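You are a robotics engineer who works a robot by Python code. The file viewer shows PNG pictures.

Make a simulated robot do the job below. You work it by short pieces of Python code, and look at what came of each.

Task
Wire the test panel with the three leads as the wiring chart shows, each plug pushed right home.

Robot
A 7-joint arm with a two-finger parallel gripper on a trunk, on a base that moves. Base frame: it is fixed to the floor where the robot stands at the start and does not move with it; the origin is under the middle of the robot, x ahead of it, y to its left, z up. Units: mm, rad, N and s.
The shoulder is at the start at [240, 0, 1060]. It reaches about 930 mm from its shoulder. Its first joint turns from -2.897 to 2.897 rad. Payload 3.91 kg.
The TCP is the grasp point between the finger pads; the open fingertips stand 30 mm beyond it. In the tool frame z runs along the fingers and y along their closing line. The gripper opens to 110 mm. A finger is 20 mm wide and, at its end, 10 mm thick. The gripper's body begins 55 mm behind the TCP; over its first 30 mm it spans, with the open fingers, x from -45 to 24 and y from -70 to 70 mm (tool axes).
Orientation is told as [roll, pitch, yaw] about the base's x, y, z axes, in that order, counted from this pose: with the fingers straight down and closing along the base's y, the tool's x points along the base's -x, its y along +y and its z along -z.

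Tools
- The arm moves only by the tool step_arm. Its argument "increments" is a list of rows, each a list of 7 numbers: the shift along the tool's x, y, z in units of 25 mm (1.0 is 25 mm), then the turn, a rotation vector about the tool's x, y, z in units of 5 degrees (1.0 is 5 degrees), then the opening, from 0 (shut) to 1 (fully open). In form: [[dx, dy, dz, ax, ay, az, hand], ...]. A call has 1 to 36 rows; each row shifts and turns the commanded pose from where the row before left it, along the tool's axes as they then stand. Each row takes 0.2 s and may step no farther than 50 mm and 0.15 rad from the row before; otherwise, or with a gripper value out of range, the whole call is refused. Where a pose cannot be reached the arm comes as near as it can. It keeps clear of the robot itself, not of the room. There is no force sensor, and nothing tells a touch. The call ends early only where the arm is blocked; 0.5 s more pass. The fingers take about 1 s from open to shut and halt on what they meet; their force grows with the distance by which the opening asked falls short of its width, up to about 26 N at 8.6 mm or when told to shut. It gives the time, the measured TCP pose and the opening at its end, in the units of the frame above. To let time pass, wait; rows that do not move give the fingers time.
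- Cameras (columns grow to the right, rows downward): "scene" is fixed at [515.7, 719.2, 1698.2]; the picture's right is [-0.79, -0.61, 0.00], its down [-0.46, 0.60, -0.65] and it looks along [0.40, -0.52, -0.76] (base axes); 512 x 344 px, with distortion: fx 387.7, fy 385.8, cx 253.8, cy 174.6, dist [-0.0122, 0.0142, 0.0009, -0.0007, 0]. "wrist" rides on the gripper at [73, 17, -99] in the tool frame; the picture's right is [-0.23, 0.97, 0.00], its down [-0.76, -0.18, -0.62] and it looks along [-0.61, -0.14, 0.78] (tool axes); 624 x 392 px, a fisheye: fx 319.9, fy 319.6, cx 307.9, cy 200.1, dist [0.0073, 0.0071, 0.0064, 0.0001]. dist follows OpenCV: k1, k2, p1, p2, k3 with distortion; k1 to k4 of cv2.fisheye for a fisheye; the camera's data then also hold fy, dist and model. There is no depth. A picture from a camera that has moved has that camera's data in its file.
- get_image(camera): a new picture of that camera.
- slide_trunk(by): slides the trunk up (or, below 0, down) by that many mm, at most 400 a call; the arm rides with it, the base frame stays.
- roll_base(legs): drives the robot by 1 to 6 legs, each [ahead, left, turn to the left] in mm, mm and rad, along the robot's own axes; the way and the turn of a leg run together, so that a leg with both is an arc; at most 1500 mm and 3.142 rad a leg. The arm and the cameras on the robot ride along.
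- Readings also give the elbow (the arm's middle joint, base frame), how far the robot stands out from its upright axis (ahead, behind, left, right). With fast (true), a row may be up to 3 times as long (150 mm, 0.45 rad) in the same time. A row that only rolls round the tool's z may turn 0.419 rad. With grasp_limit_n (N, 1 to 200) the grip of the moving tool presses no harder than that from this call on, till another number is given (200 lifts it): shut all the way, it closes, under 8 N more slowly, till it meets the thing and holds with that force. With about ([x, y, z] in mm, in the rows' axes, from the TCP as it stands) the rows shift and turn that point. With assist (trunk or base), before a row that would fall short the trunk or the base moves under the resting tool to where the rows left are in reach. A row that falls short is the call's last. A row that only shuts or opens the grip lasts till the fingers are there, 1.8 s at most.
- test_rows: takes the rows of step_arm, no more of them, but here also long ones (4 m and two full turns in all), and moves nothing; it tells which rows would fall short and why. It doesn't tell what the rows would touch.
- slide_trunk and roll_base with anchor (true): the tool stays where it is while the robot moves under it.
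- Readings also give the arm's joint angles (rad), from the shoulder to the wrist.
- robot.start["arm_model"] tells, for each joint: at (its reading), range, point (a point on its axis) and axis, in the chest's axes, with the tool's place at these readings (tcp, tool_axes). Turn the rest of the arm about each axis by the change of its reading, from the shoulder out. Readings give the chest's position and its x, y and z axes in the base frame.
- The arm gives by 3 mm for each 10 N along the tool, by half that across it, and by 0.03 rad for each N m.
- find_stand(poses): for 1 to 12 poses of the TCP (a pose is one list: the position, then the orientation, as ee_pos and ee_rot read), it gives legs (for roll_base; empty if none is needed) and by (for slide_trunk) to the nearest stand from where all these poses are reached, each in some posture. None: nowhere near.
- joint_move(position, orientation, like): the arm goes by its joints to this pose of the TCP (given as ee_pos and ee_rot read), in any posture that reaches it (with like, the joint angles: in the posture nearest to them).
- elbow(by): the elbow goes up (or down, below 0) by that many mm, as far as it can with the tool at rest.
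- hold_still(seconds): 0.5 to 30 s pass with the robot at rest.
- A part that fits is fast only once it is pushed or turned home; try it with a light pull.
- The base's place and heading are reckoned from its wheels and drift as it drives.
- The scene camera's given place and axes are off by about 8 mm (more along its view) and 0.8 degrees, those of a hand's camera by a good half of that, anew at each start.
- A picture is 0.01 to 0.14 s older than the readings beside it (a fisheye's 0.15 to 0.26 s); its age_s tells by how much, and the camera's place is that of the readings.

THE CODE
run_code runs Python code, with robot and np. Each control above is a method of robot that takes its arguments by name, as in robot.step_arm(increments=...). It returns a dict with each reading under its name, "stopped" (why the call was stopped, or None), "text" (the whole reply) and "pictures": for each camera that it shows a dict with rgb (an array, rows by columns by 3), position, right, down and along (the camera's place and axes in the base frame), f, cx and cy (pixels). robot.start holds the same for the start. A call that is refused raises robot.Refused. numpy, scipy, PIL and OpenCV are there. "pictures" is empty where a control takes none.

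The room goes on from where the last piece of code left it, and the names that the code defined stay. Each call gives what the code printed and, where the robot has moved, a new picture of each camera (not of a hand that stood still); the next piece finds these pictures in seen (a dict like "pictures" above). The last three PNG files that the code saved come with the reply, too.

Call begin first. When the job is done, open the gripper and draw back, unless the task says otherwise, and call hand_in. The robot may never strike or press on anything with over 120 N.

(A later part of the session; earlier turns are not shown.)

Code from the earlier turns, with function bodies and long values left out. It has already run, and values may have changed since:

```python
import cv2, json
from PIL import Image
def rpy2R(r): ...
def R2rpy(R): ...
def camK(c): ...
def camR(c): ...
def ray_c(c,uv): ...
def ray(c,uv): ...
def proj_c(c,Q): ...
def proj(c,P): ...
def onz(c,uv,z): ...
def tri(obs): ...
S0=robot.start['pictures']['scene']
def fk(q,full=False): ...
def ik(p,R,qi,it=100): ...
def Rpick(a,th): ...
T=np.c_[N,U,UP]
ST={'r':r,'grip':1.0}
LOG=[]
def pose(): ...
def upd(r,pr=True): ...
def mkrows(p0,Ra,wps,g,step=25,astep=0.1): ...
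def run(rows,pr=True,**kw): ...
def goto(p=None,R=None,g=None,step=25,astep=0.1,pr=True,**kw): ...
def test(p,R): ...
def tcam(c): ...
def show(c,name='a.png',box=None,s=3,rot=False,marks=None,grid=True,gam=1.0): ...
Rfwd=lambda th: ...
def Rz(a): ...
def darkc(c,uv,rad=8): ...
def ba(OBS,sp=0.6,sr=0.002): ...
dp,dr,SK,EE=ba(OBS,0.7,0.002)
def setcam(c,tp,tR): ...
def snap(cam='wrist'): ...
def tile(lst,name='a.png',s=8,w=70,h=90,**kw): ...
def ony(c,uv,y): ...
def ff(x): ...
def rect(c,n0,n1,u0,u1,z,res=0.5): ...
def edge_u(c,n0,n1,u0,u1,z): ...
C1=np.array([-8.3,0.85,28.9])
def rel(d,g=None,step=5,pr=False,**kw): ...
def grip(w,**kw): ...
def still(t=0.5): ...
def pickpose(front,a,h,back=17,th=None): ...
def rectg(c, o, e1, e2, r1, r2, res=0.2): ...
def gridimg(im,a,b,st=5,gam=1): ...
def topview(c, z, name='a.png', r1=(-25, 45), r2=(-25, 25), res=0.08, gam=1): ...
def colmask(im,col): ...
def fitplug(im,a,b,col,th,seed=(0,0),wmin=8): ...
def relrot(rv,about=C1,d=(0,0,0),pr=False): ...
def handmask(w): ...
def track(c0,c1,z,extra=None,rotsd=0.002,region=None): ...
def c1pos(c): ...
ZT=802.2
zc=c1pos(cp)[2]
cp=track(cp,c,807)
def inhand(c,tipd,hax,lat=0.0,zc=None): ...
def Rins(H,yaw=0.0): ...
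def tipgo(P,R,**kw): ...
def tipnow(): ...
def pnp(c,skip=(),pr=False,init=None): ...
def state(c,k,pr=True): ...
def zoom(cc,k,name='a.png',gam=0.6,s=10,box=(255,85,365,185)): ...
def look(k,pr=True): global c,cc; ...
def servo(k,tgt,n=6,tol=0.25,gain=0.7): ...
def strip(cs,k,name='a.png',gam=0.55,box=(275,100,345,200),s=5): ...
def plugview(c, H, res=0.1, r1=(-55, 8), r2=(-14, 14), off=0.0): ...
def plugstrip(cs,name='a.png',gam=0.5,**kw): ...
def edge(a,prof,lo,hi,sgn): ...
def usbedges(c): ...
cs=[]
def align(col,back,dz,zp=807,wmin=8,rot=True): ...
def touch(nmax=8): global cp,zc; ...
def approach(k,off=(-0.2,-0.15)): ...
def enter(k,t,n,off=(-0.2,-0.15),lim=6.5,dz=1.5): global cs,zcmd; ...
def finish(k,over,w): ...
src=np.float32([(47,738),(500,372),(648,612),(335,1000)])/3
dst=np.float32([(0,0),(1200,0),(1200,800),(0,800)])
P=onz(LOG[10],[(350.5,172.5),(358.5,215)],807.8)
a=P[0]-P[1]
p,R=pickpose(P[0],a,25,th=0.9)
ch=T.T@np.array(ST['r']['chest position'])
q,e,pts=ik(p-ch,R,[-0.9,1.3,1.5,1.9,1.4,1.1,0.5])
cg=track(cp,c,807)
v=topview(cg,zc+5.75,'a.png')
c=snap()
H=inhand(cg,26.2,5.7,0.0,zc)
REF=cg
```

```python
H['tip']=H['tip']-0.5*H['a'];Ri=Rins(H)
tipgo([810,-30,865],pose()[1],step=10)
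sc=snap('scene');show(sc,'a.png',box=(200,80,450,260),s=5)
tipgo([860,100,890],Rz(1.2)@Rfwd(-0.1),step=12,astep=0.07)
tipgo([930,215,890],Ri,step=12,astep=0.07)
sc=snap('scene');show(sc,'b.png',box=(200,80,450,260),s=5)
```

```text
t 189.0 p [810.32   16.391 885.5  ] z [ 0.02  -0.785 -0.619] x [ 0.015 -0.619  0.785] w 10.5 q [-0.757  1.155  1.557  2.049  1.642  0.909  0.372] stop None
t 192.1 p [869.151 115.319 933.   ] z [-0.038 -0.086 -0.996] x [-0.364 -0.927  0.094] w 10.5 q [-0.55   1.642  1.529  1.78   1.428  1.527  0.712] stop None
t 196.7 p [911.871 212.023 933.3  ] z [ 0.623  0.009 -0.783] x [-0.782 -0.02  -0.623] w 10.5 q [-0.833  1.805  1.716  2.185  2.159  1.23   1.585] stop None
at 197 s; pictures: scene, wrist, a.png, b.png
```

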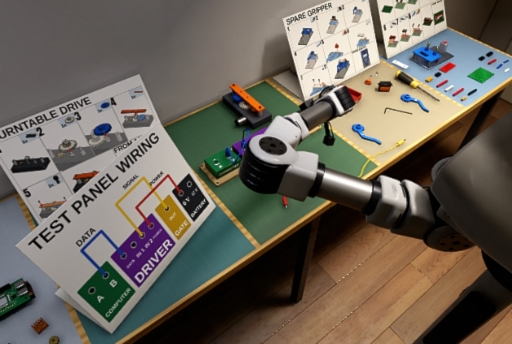

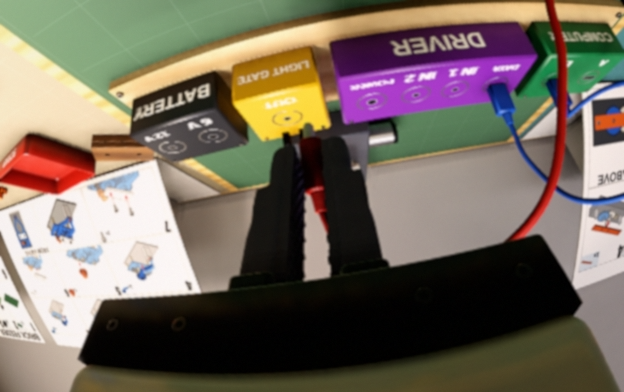

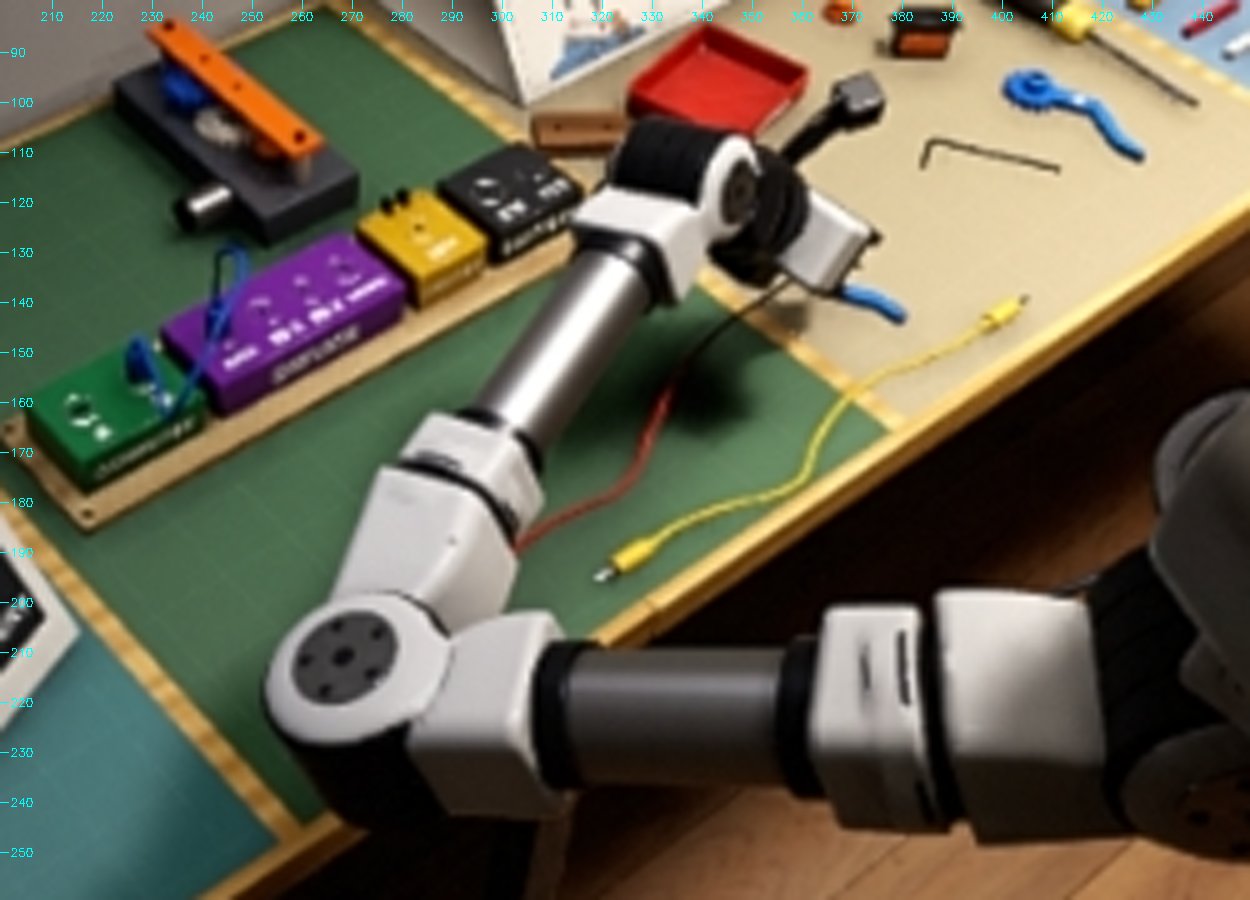

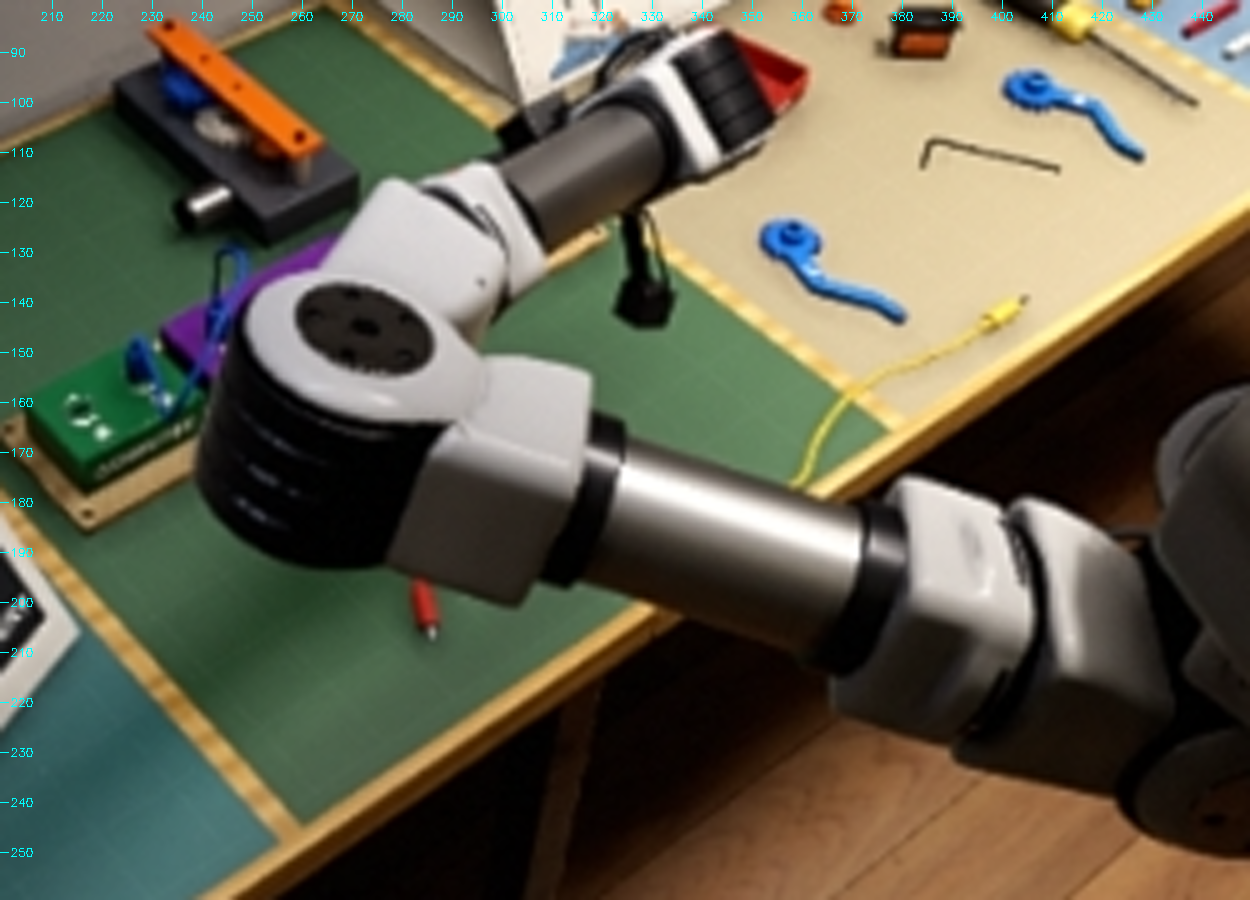

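```python
tipgo(SK['POW']+[0,0,25],Ri,step=10);still();c=snap();cc=pnp(c,pr=True);t,a,yaw=state(cc,'POW')
show(cc,'a.png',s=2,marks=proj(cc,np.array(list(SK.values()))))
plugstrip([REF,c],'b.png',res=0.08,off=0,r1=(-50,10))
```

```text
t 202.3 p [983.38  252.168 912.2  ] z [ 0.621  0.011 -0.784] x [-0.784 -0.018 -0.621] w 10.5 q [-0.838  1.765  1.777  1.962  2.145  1.079  1.772] stop None
{'IN1': [-0.04, -0.03], 'IN2': [0.15, -0.0], 'OUT': [-0.0, -0.05], 'POW': [-0.07, 0.1], 'V12': [0.41, 0.08], 'V6': [-0.3, -0.11]} [-0.53  -0.582 -0.855  2.618  0.126  4.619]
id 114 tip-socket [ 0.261 -1.502 24.932] axis [-0.001 -0.    -1.   ] yaw 0.0046
at 203 s; pictures: scene, wrist, a.png, b.png
```

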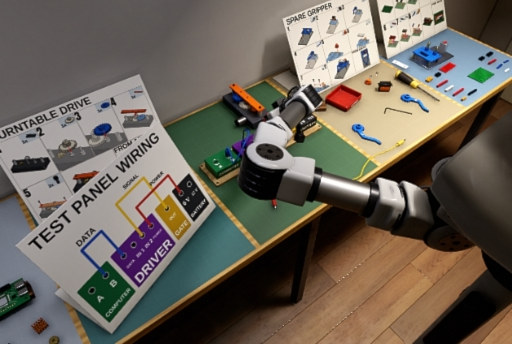

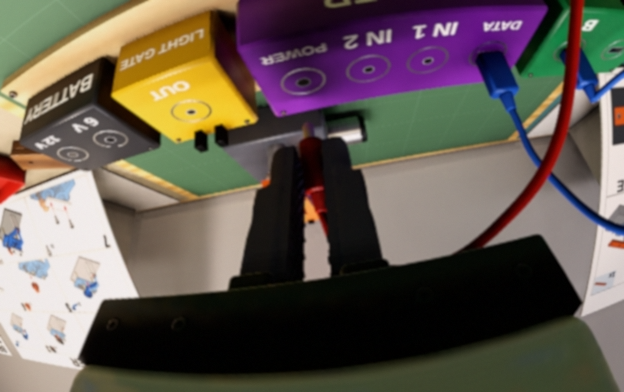

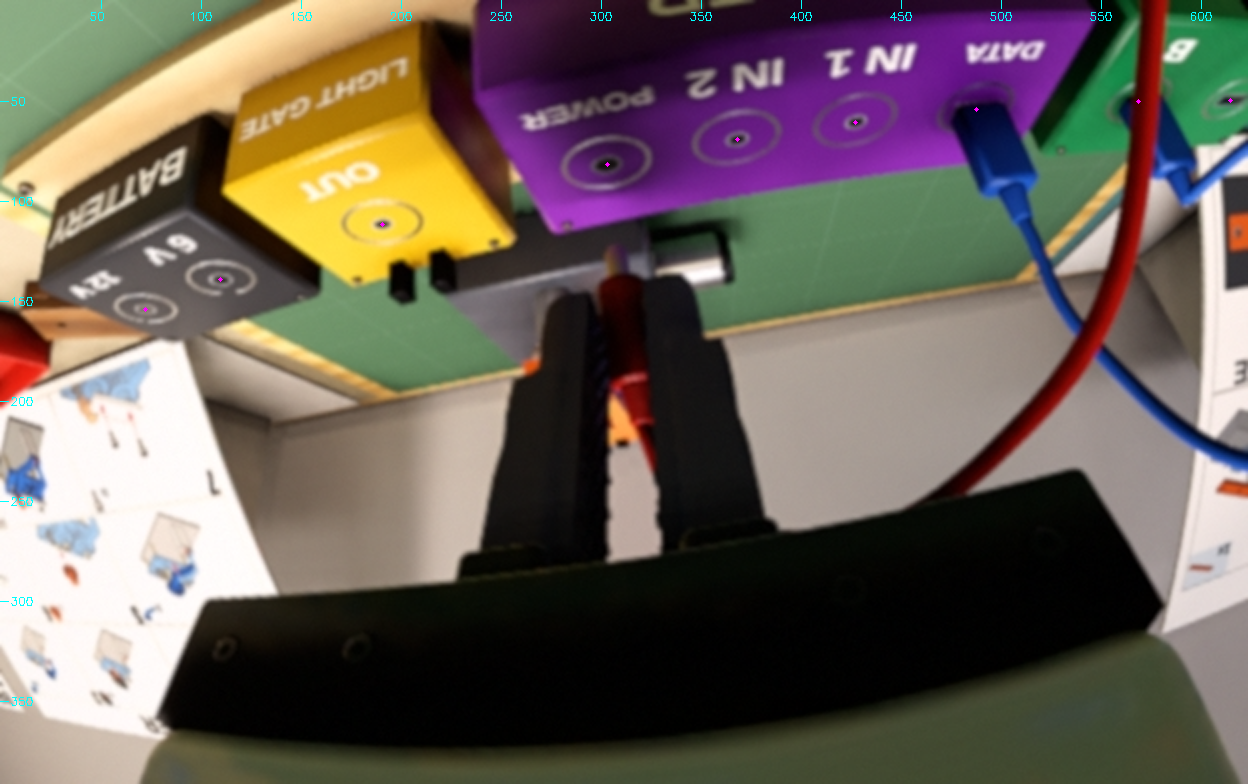

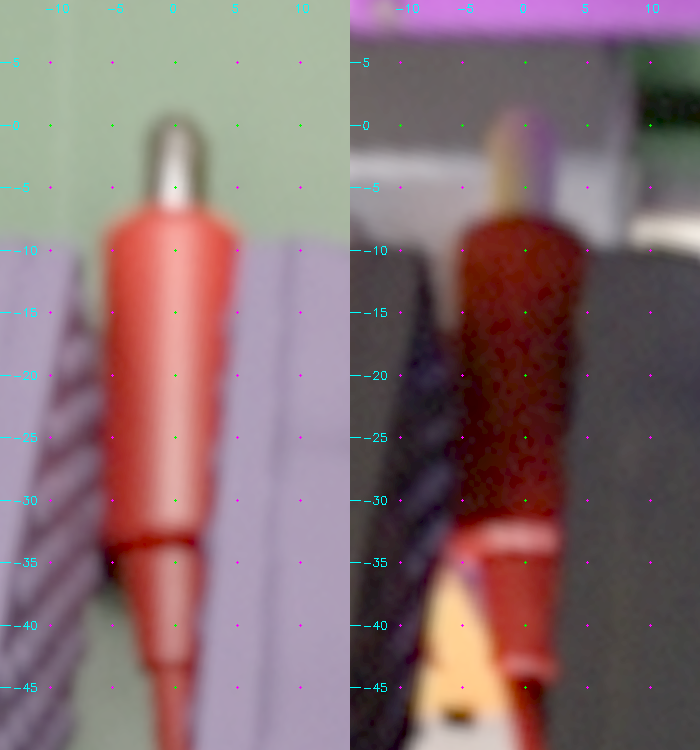

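```python
t=approach('POW',(-0.1,0.0));zcmd=t[2];print(cc['fit'])
if np.abs(t[:2]).max()<1.0: t=enter('POW',t,4,off=(-0.1,0),lim=2.5)
plugstrip(cs[-4:],res=0.08,off=0,r1=(-45,12),r2=(-14,14))
```

```text
id 115 tip-socket [ 0.219 -1.586 25.007] axis [-0.001 -0.001 -1.   ] yaw 0.0037
id 116 tip-socket [0.123 0.166 9.545] axis [-0.    -0.002 -1.   ] yaw 0.0032
id 117 tip-socket [ 0.131 -0.071  6.078] axis [-0.001 -0.002 -1.   ] yaw 0.003
id 118 tip-socket [-0.752  0.495  3.939] axis [-0.001 -0.002 -1.   ] yaw 0.0003
id 119 tip-socket [-1.292 -0.413  1.876] axis [-0.001 -0.001 -1.   ] yaw 0.0043
{'IN1': [-0.0, 0.02], 'IN2': [0.03, 0.01], 'OUT': [-0.15, -0.09], 'V6': [0.11, 0.05]}
at 212 s; pictures: scene, wrist, a.png
```

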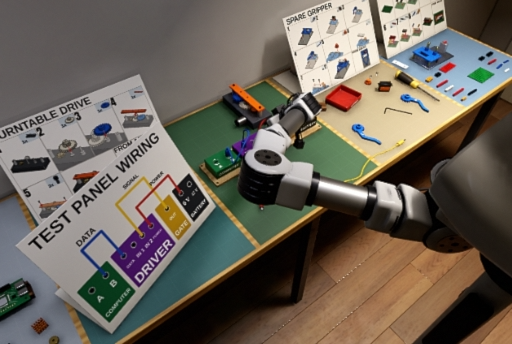

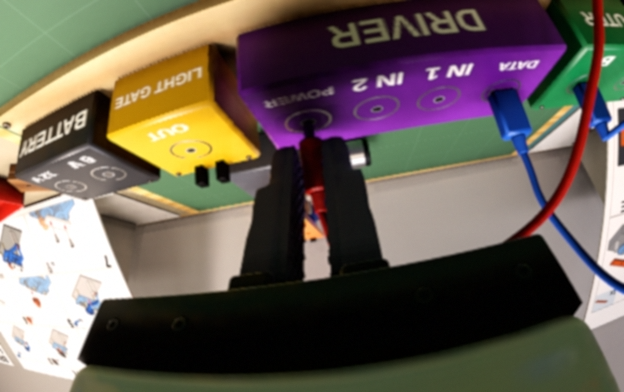

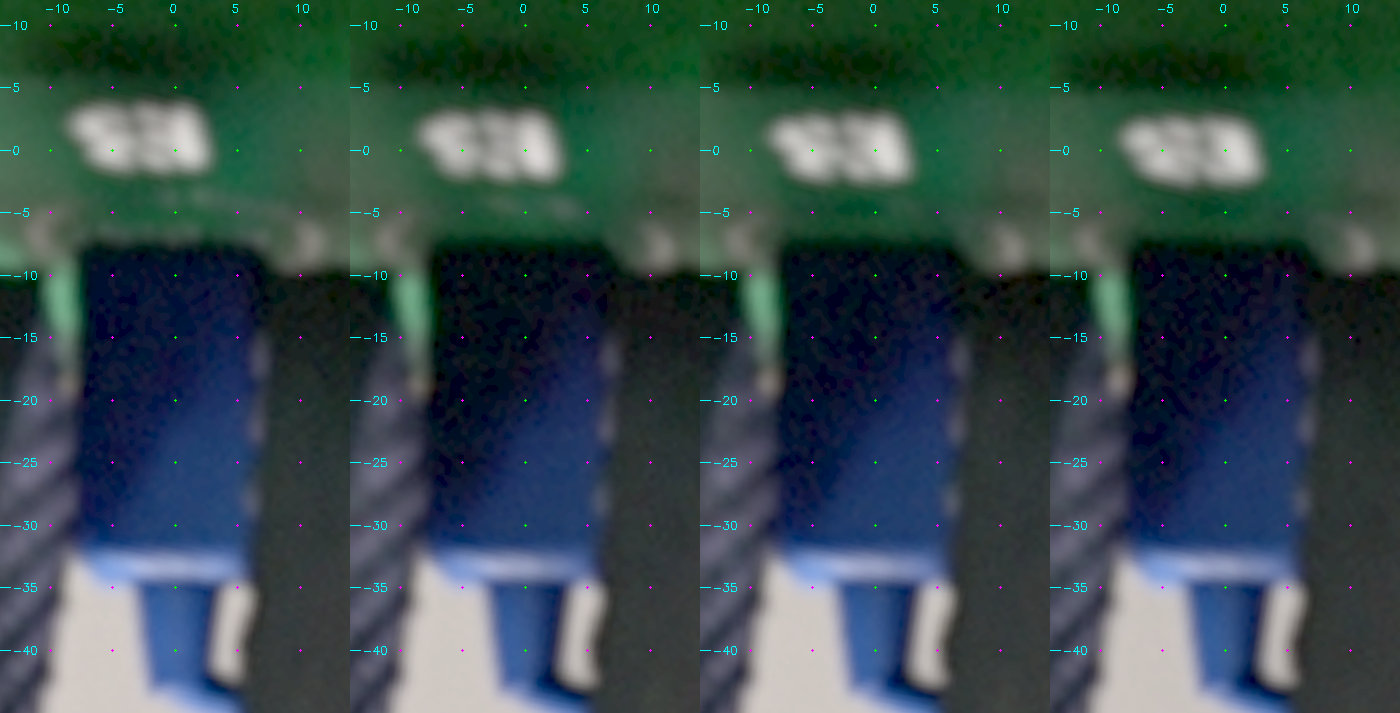

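```python
def centre(k,t,off,z=1.5,n=8,tol=0.45):
    for i in range(n):
        e=np.array([off[0],off[1],z])-t
        if np.linalg.norm(e[:2])<tol: return t,True
        rel(e*[0.5,0.5,0.4]);t=look(k)[0]
    return t,np.linalg.norm(np.array(off)-t[:2])<tol
t,ok=centre('POW',t,(-0.1,0));zcmd=t[2];cs=[cc]
if ok: t=enter('POW',t,3,off=(-0.1,0),lim=2.5)
plugstrip(cs[-4:],res=0.08,off=0,r1=(-45,12),r2=(-14,14))
```

```text
id 120 tip-socket [ 0.458 -0.058  1.763] axis [-0.001 -0.    -1.   ] yaw 0.0045
id 121 tip-socket [-0.565  0.357  1.776] axis [-0.001 -0.001 -1.   ] yaw 0.0062
id 122 tip-socket [ 0.214 -0.116  1.722] axis [-0.001 -0.002 -1.   ] yaw 0.0004
id 123 tip-socket [0.066 0.563 0.94 ] axis [-0.002 -0.001 -1.   ] yaw 0.0005
   over 0.7 ['IN1', 'IN2', 'OUT']
id 124 tip-socket [ 0.431  0.508 -0.37 ] axis [ 0.001  0.001 -1.   ] yaw 0.0084
   over 0.9 ['IN1', 'IN2', 'OUT', 'V6']
id 125 tip-socket [ 0.069  0.518 -1.293] axis [ 0.002  0.001 -1.   ] yaw 0.0016
   over 1.5 ['IN1', 'IN2', 'OUT']
at 222 s; pictures: scene, wrist, a.png
```

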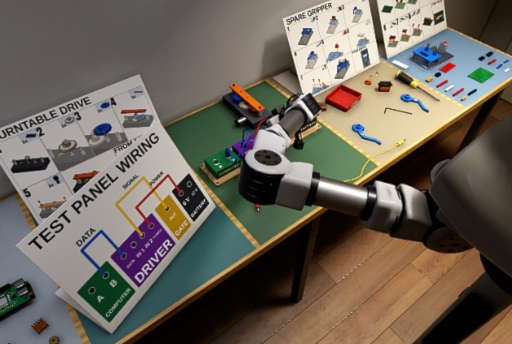

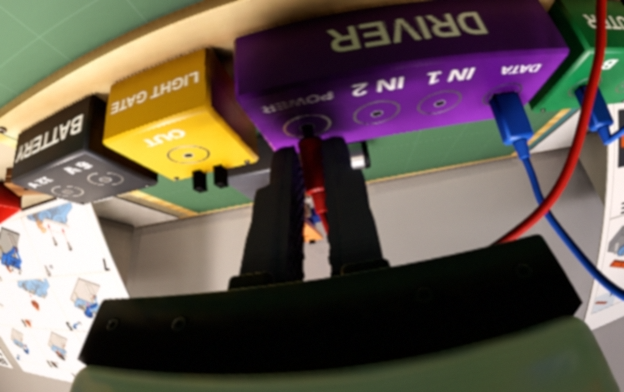

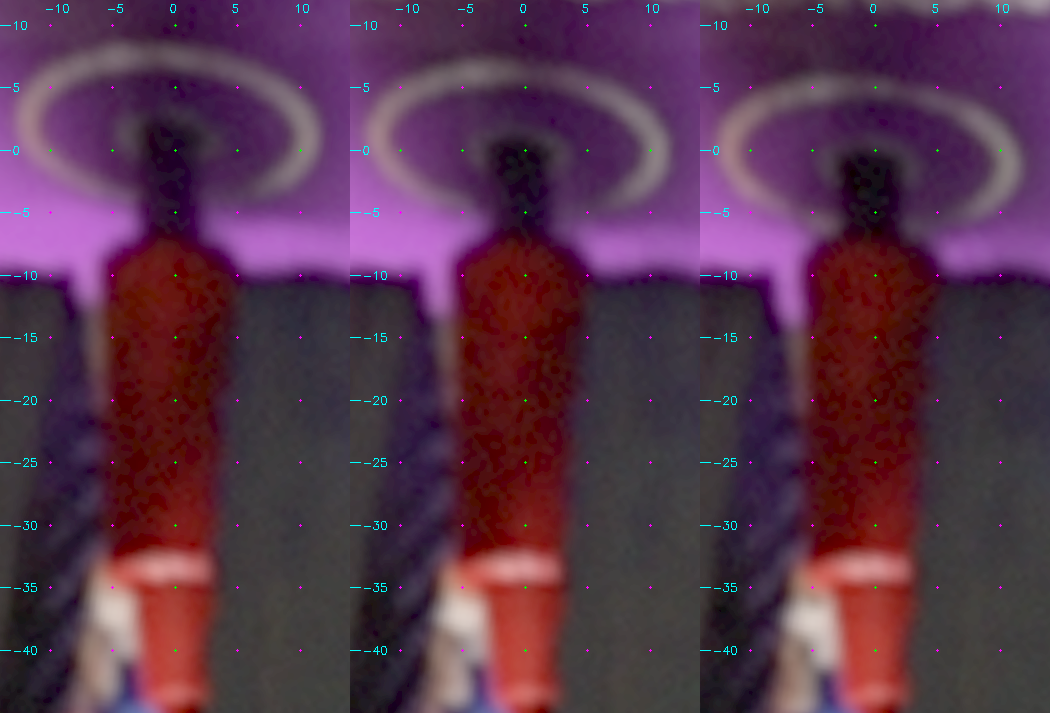

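```python
t=enter('POW',t,12,lim=7.0)
plugstrip(cs[-4:],res=0.08,off=0,r1=(-45,12),r2=(-14,14))
```

```text
id 126 tip-socket [ 0.128  0.541 -2.307] axis [ 0.007  0.001 -1.   ] yaw 0.0005
   over 2.0 ['IN1', 'IN2', 'OUT']
id 127 tip-socket [ 0.064  0.556 -2.927] axis [ 0.006  0.001 -1.   ] yaw 0.0003
   over 2.9 ['IN1', 'IN2', 'OUT']
id 128 tip-socket [ 0.017  0.475 -3.509] axis [ 0.007  0.002 -1.   ] yaw 0.0007
   over 3.8 ['IN1', 'IN2', 'OUT']
id 129 tip-socket [ 0.151  0.41  -3.809] axis [ 0.008  0.003 -1.   ] yaw 0.0011
   over 5.0 ['IN1', 'IN2', 'OUT']
id 130 tip-socket [ 0.106  0.342 -4.218] axis [ 0.01   0.003 -1.   ] yaw 0.0028
   over 6.1 ['IN1', 'IN2', 'OUT']
id 131 tip-socket [-0.052  0.358 -7.157] axis [ 0.006  0.002 -1.   ] yaw 0.0014
   over 4.6 ['IN1', 'IN2', 'OUT']
id 132 tip-socket [-0.123  0.284 -8.131] axis [ 0.006  0.001 -1.   ] yaw 0.0003
   over 5.1 ['IN1', 'IN2', 'OUT']
id 133 tip-socket [-0.162  0.265 -8.12 ] axis [ 0.01   0.001 -1.   ] yaw 0.0006
   over 6.7 ['IN1', 'IN2', 'OUT']
id 134 tip-socket [-0.067  0.277 -8.207] axis [ 0.013  0.001 -1.   ] yaw -0.0003
   over 8.1 ['IN1', 'IN2', 'OUT']
at 230 s; pictures: scene, wrist, a.png
```

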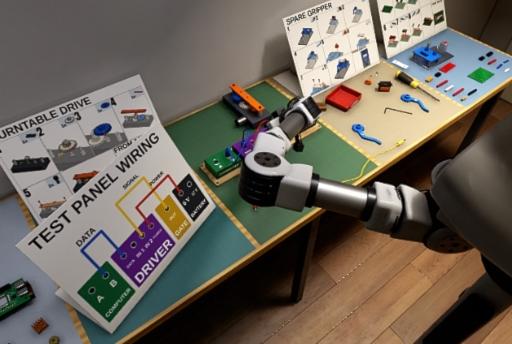

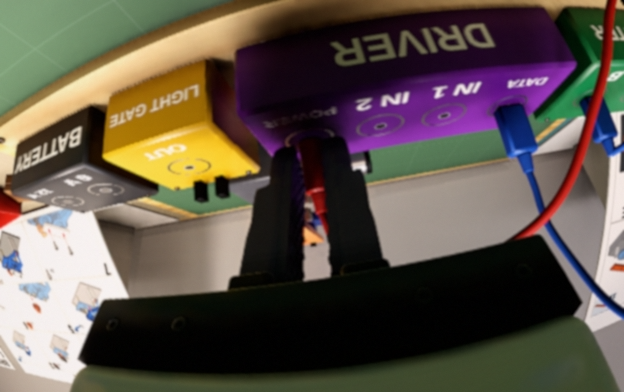

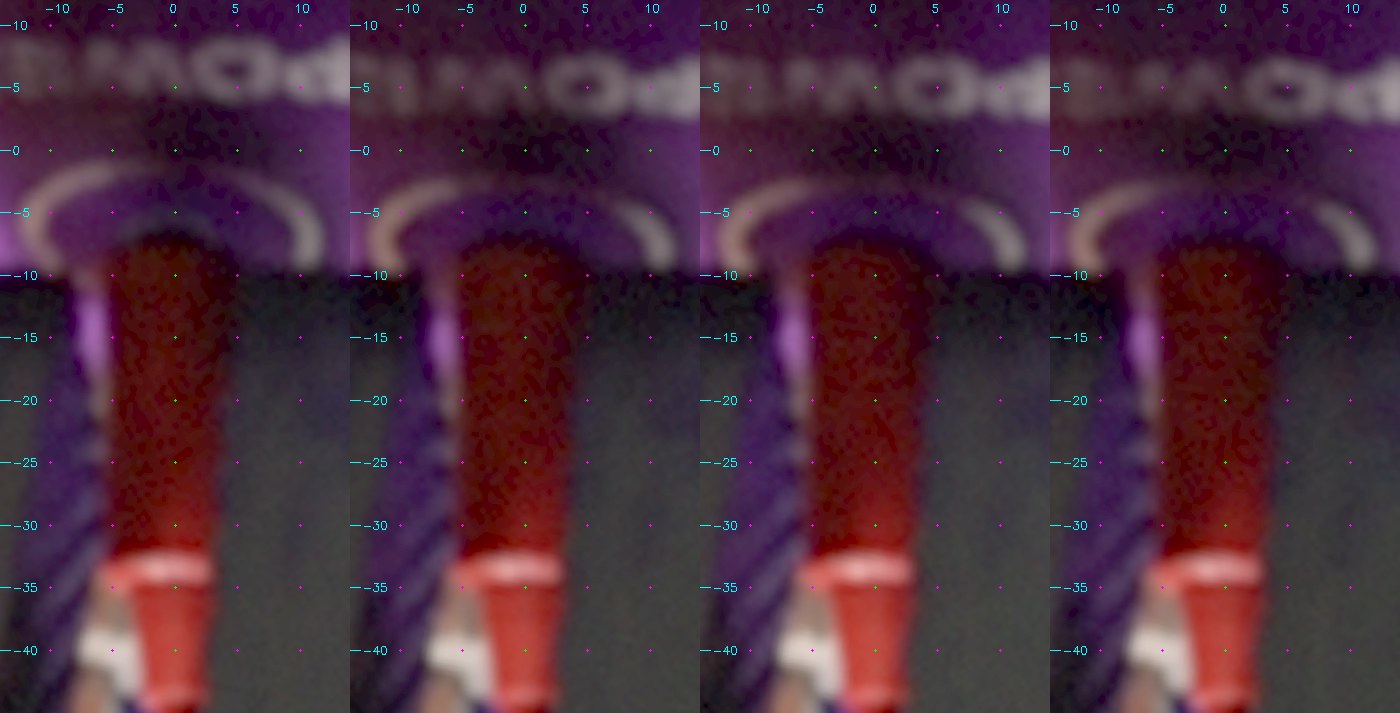

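```python
finish('POW',7.8,22)
rel([-30,0,8],step=8);rel([-30,-35,12],step=8);still();c=snap();show(c,'b.png',s=2,rot=True)
```

```text
id 135 tip-socket [-0.187  0.24  -8.136] axis [ 0.001  0.001 -1.   ] yaw 0.0009
id 136 tip-socket [-0.158  0.226 -8.128] axis [-0.003  0.002 -1.   ] yaw 0.0022
id 137 tip-socket [-0.166  0.232 -8.135] axis [ 0.009  0.001 -1.   ] yaw -0.0002
id 138 tip-socket [-0.148  0.261 -8.148] axis [-0.  0. -1.] yaw 0.0001
t 237.1 p [981.497 254.022 879.2  ] z [ 0.621  0.011 -0.784] x [-0.784 -0.015 -0.621] w 21.5 q [-0.829  1.723  1.824  1.957  2.215  1.065  1.742] stop None
at 241 s; pictures: scene, wrist, a.png, b.png
```

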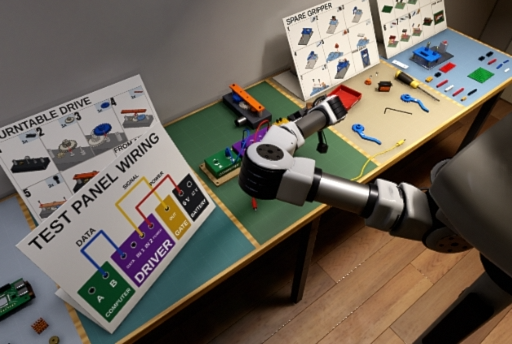

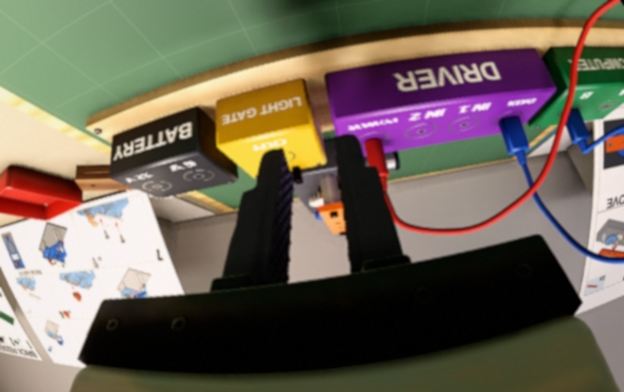

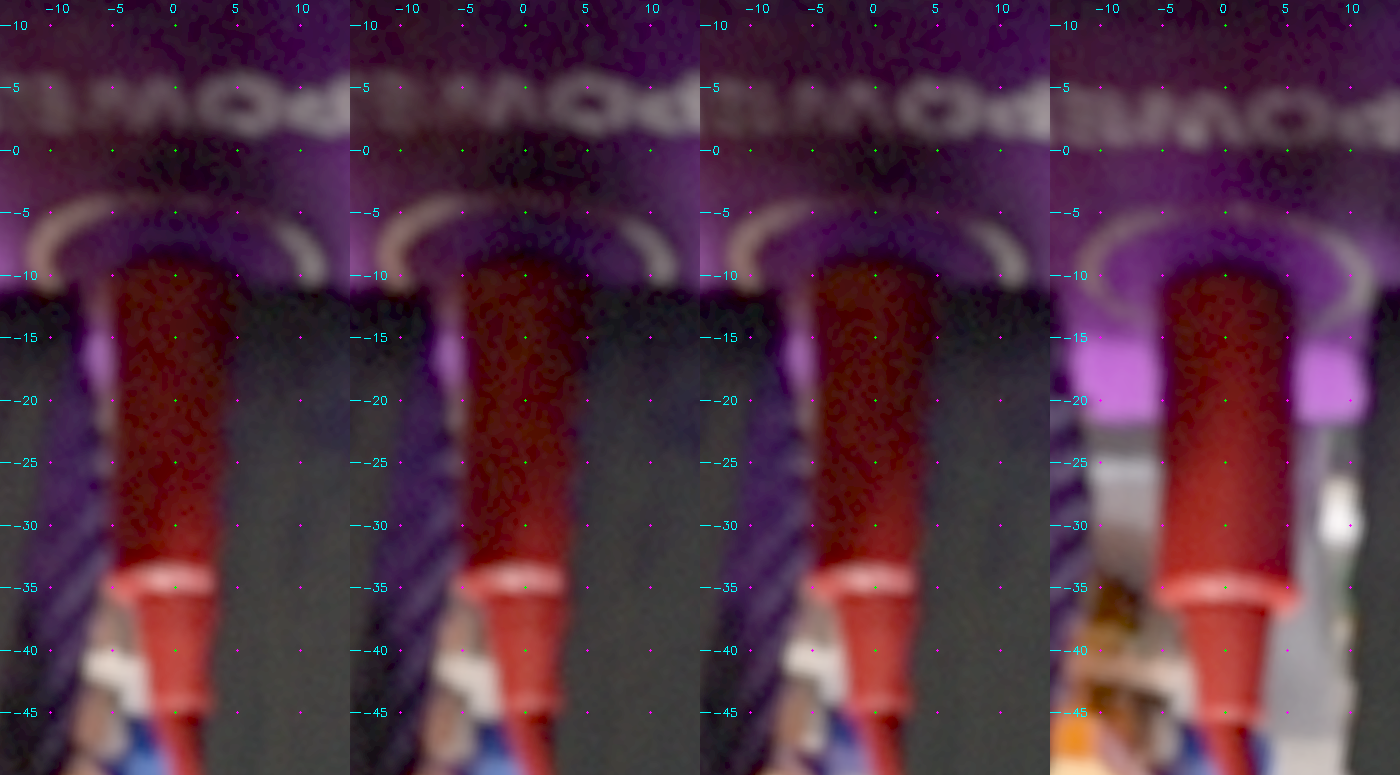

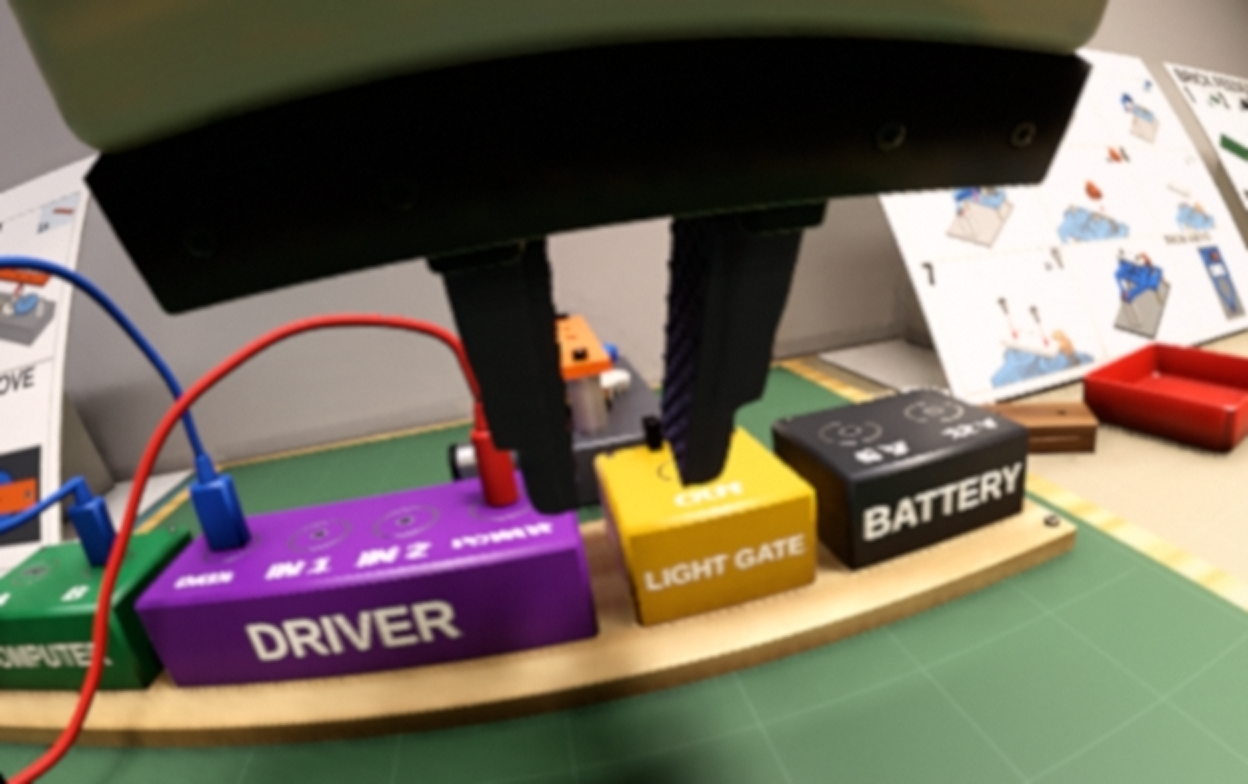

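```python
rel([-50,-20,50],step=15)
goto([790,260,990],Rfwd(0.1),g=32/110);goto([790,370,930],Rpick([-1,0.3],0.4));still();c=snap();print(c['id']);show(c,'a.png',s=2)
```

```text
t 244.6 p [789.915 260.824 989.3  ] z [ 0.097 -0.002 -0.995] x [-0.995 -0.    -0.097] w 31.6 q [-1.042  1.864  1.433  2.218  1.344  1.464  1.95 ] stop None
t 246.2 p [788.851 369.118 929.4  ] z [-0.373  0.113 -0.921] x [-0.883  0.262  0.389] w 31.6 q [-1.054  1.756  1.648  1.929  1.208  1.775  2.567] stop None
141
at 247 s; pictures: scene, wrist, a.png
```

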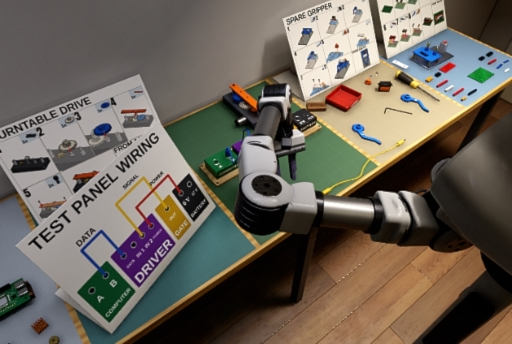

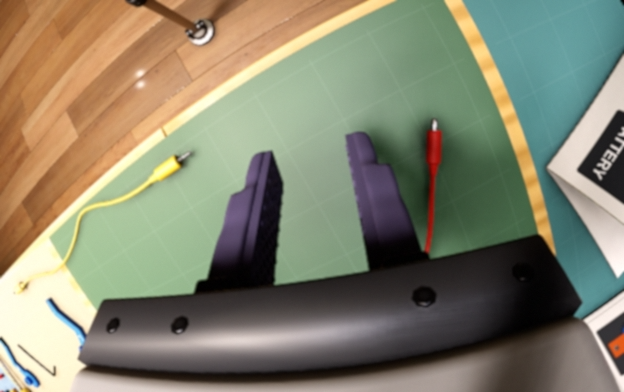

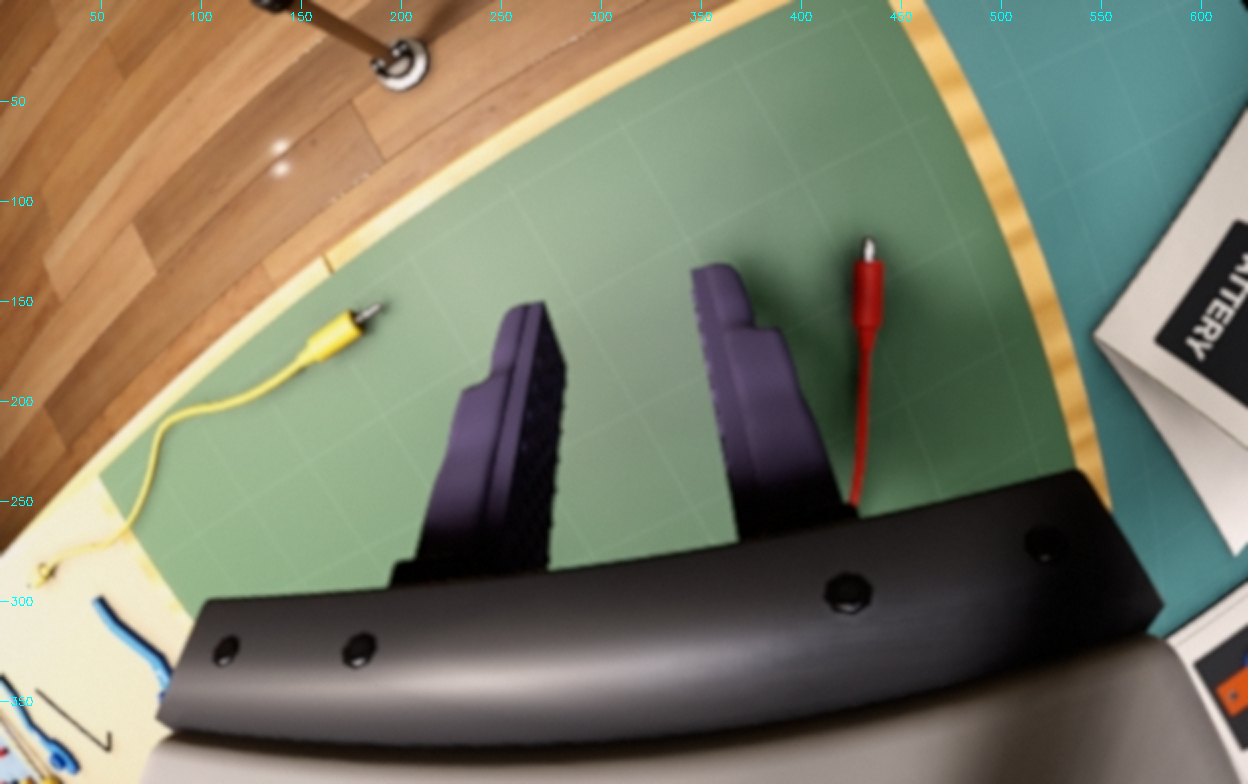

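```python
P=onz(c,[(434,131),(433.7,163.5)],807.8);a=P[0]-P[1];print(P,np.degrees(np.arctan2(a[1],a[0])))
p,R=pickpose(P[0],a,25,th=0.78)
test(p,R);test(p-[0,0,25],R)
ch=T.T@np.array(ST['r']['chest position']);print(ch)
for d in [(0,0,0),(0,60,0),(40,60,0)]:
    q,e,pts=ik(p-[0,0,25]-ch-d,R,ST['r']['joint angles']);print(d,q,e,pts[3]+ch+d,'wrist',pts[5]+ch+d)
    q,e,pts=ik(np.array([980,127,880])-ch-d,Rfwd(0.8),q);print('   ins',q,e,pts[3]+ch+d)
```

```text
[[810.068 453.73  807.8  ]
 [832.859 442.786 807.8  ]] 154.35014695993235
every row is in reach
every row is in reach
[ 300.703  303.654 1099.2  ]
(0, 0, 0) [-0.789  1.665  2.014  1.451  1.293  1.917  2.988] 2.0381197045048674e-13 [ 676.894  536.529 1117.814] wrist [968.045 377.021 974.302]
   ins [-0.541  1.645  1.824  1.911  2.421  1.24   1.52 ] 3.686373047807261e-13 [ 726.596  459.646 1117.054]
(0, 60, 0) [-0.7    1.653  1.996  1.472  1.23   1.912  2.872] 2.0124933519557485e-13 [ 696.772  570.953 1114.331] wrist [968.045 377.019 974.301]
   ins [-0.376  1.663  1.841  1.816  2.383  1.27   1.463] 9.109506226095777e-14 [ 747.461  463.941 1122.859]
(40, 60, 0) [-0.781  1.672  1.994  1.643  1.219  1.876  2.785] 2.0596228969489076e-13 [ 718.741  594.028 1121.142] wrist [968.045 377.018 974.301]
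   ins [-0.392  1.683  1.852  1.943  2.395  1.337  1.375] 2.126268388852482e-13 [ 785.335  469.309 1129.607]
at 247 s; pictures: scene, wrist
```

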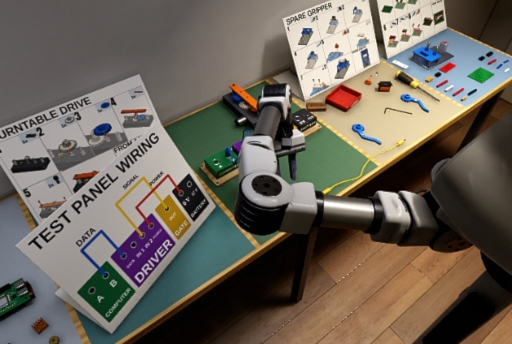

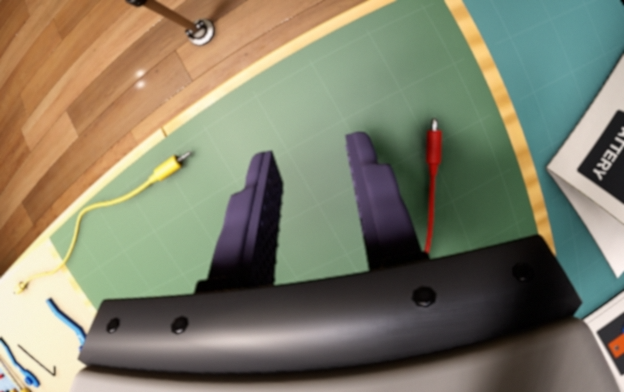

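```python
p,R=pickpose(P[0],a,25,back=13,th=0.1)
test(p,R)
goto(p+[0,0,30],R,step=15);goto(p,R,step=10)
align('r',16,lambda h:10-h,zp=807.8);align('r',16,lambda h:1.8-h,zp=807.8)
still();c=snap();v=topview(c,807.8);print(v[6],fitplug(*v[:3],'r',0.35),ST['r']['joint angles'])
```

```text
every row is in reach
t 248.5 p [819.314 451.597 888.6  ] z [-0.087  0.043 -0.995] x [-0.897  0.431  0.097] w 31.6 q [-1.286  1.665  1.649  1.965  1.492  1.559  2.918] stop None
t 249.7 p [814.839 448.339 856.   ] z [-0.087  0.044 -0.995] x [-0.897  0.43   0.098] w 31.6 q [-1.283  1.628  1.709  1.974  1.55   1.518  2.904] stop None
h 24.7 {'front': array([12.575,  2.949]), 'cen': array([-1.639,  2.474]), 'ang': np.float64(1.9156478939965347), 'L': np.float64(29.748988576579347), 'W': np.float64(11.7527999999995)}
h 9.2 {'front': array([16.322, -0.28 ]), 'cen': array([2.376, 0.008]), 'ang': np.float64(-1.1818739473819075), 'L': np.float64(29.245719401545866), 'W': np.float64(10.503199999999552)}
1.6919461541119745 {'front': array([14.836, -0.355]), 'cen': array([ 0.839, -0.318]), 'ang': np.float64(-0.14938191718743582), 'L': np.float64(28.795522014081353), 'W': np.float64(10.138399999999567)} [-1.269, 1.599, 1.751, 1.946, 1.585, 1.491, 2.93]
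at 253 s; pictures: scene, wrist, a.png
```

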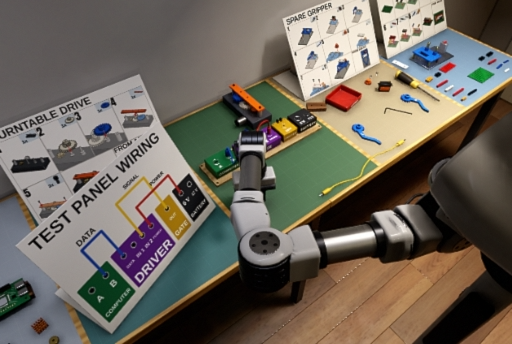

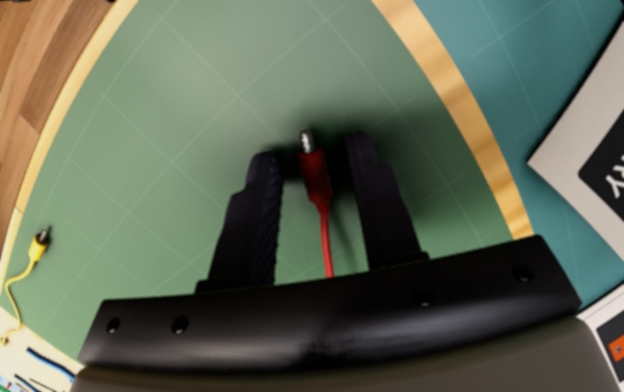

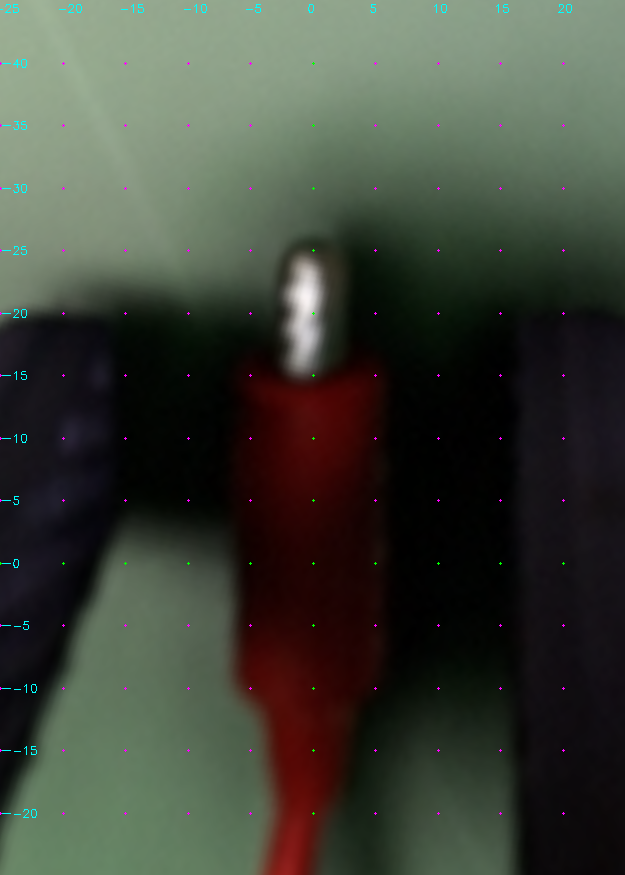

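```python
grip(16);grip(0);rel([0,0,20],step=5)
def c1go(P,a,th,**kw):
    R=Rpick(a,th);return goto(np.array(P)-R@C1,R,**kw)
c1go([800,340,ZT+25],[-1,0.3],0.1,step=12)
c1go([800,240,ZT+25],[-1,0.0],0.1,step=12)
c1go([805,160,ZT+20],[-1,-0.3],0.1,step=12)
still();c=snap();print(c1pos(c));rel([0,0,ZT+2.2-c1pos(c)[2]],step=4);still();c=snap();print(c1pos(c))
grip(20);grip(32);rel([0,0,50],step=10);still();c=snap();show(c,'a.png',s=2)
sc=snap('scene');show(sc,'b.png',box=(200,80,450,260),s=5)
```

```text
t 253.6 p [819.26  450.334 833.4  ] z [-0.091  0.04  -0.995] x [-0.889  0.446  0.1  ] w 15.7 q [-1.269  1.599  1.751  1.946  1.585  1.491  2.93 ] stop None
t 254.2 p [819.26  450.334 833.3  ] z [-0.091  0.04  -0.995] x [-0.889  0.446  0.1  ] w 10.5 q [-1.269  1.599  1.751  1.946  1.585  1.491  2.93 ] stop None
t 257.9 p [793.473 339.548 855.7  ] z [-0.09   0.031 -0.995] x [-0.954  0.283  0.095] w 10.5 q [-1.124  1.634  1.691  2.117  1.52   1.511  2.445] stop None
t 260.0 p [795.548 240.073 856.8  ] z [-0.106  0.001 -0.994] x [-0.994  0.006  0.106] w 10.5 q [-0.887  1.621  1.681  2.089  1.484  1.491  1.958] stop None
t 261.8 p [801.787 157.29  853.5  ] z [-0.093 -0.027 -0.995] x [-0.952 -0.29   0.097] w 10.5 q [-0.679  1.606  1.682  2.014  1.487  1.449  1.525] stop None
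[805.954 159.588 824.624]
[806.029 159.217 803.127]
t 265.1 p [801.499 157.207 832.   ] z [-0.092 -0.029 -0.995] x [-0.953 -0.288  0.097] w 19.5 q [-0.677  1.583  1.721  2.011  1.525  1.422  1.527] stop None
t 265.9 p [801.499 157.207 832.   ] z [-0.092 -0.029 -0.995] x [-0.953 -0.288  0.097] w 31.4 q [-0.677  1.583  1.721  2.011  1.525  1.422  1.527] stop None
at 268 s; pictures: scene, wrist, a.png, b.png
```

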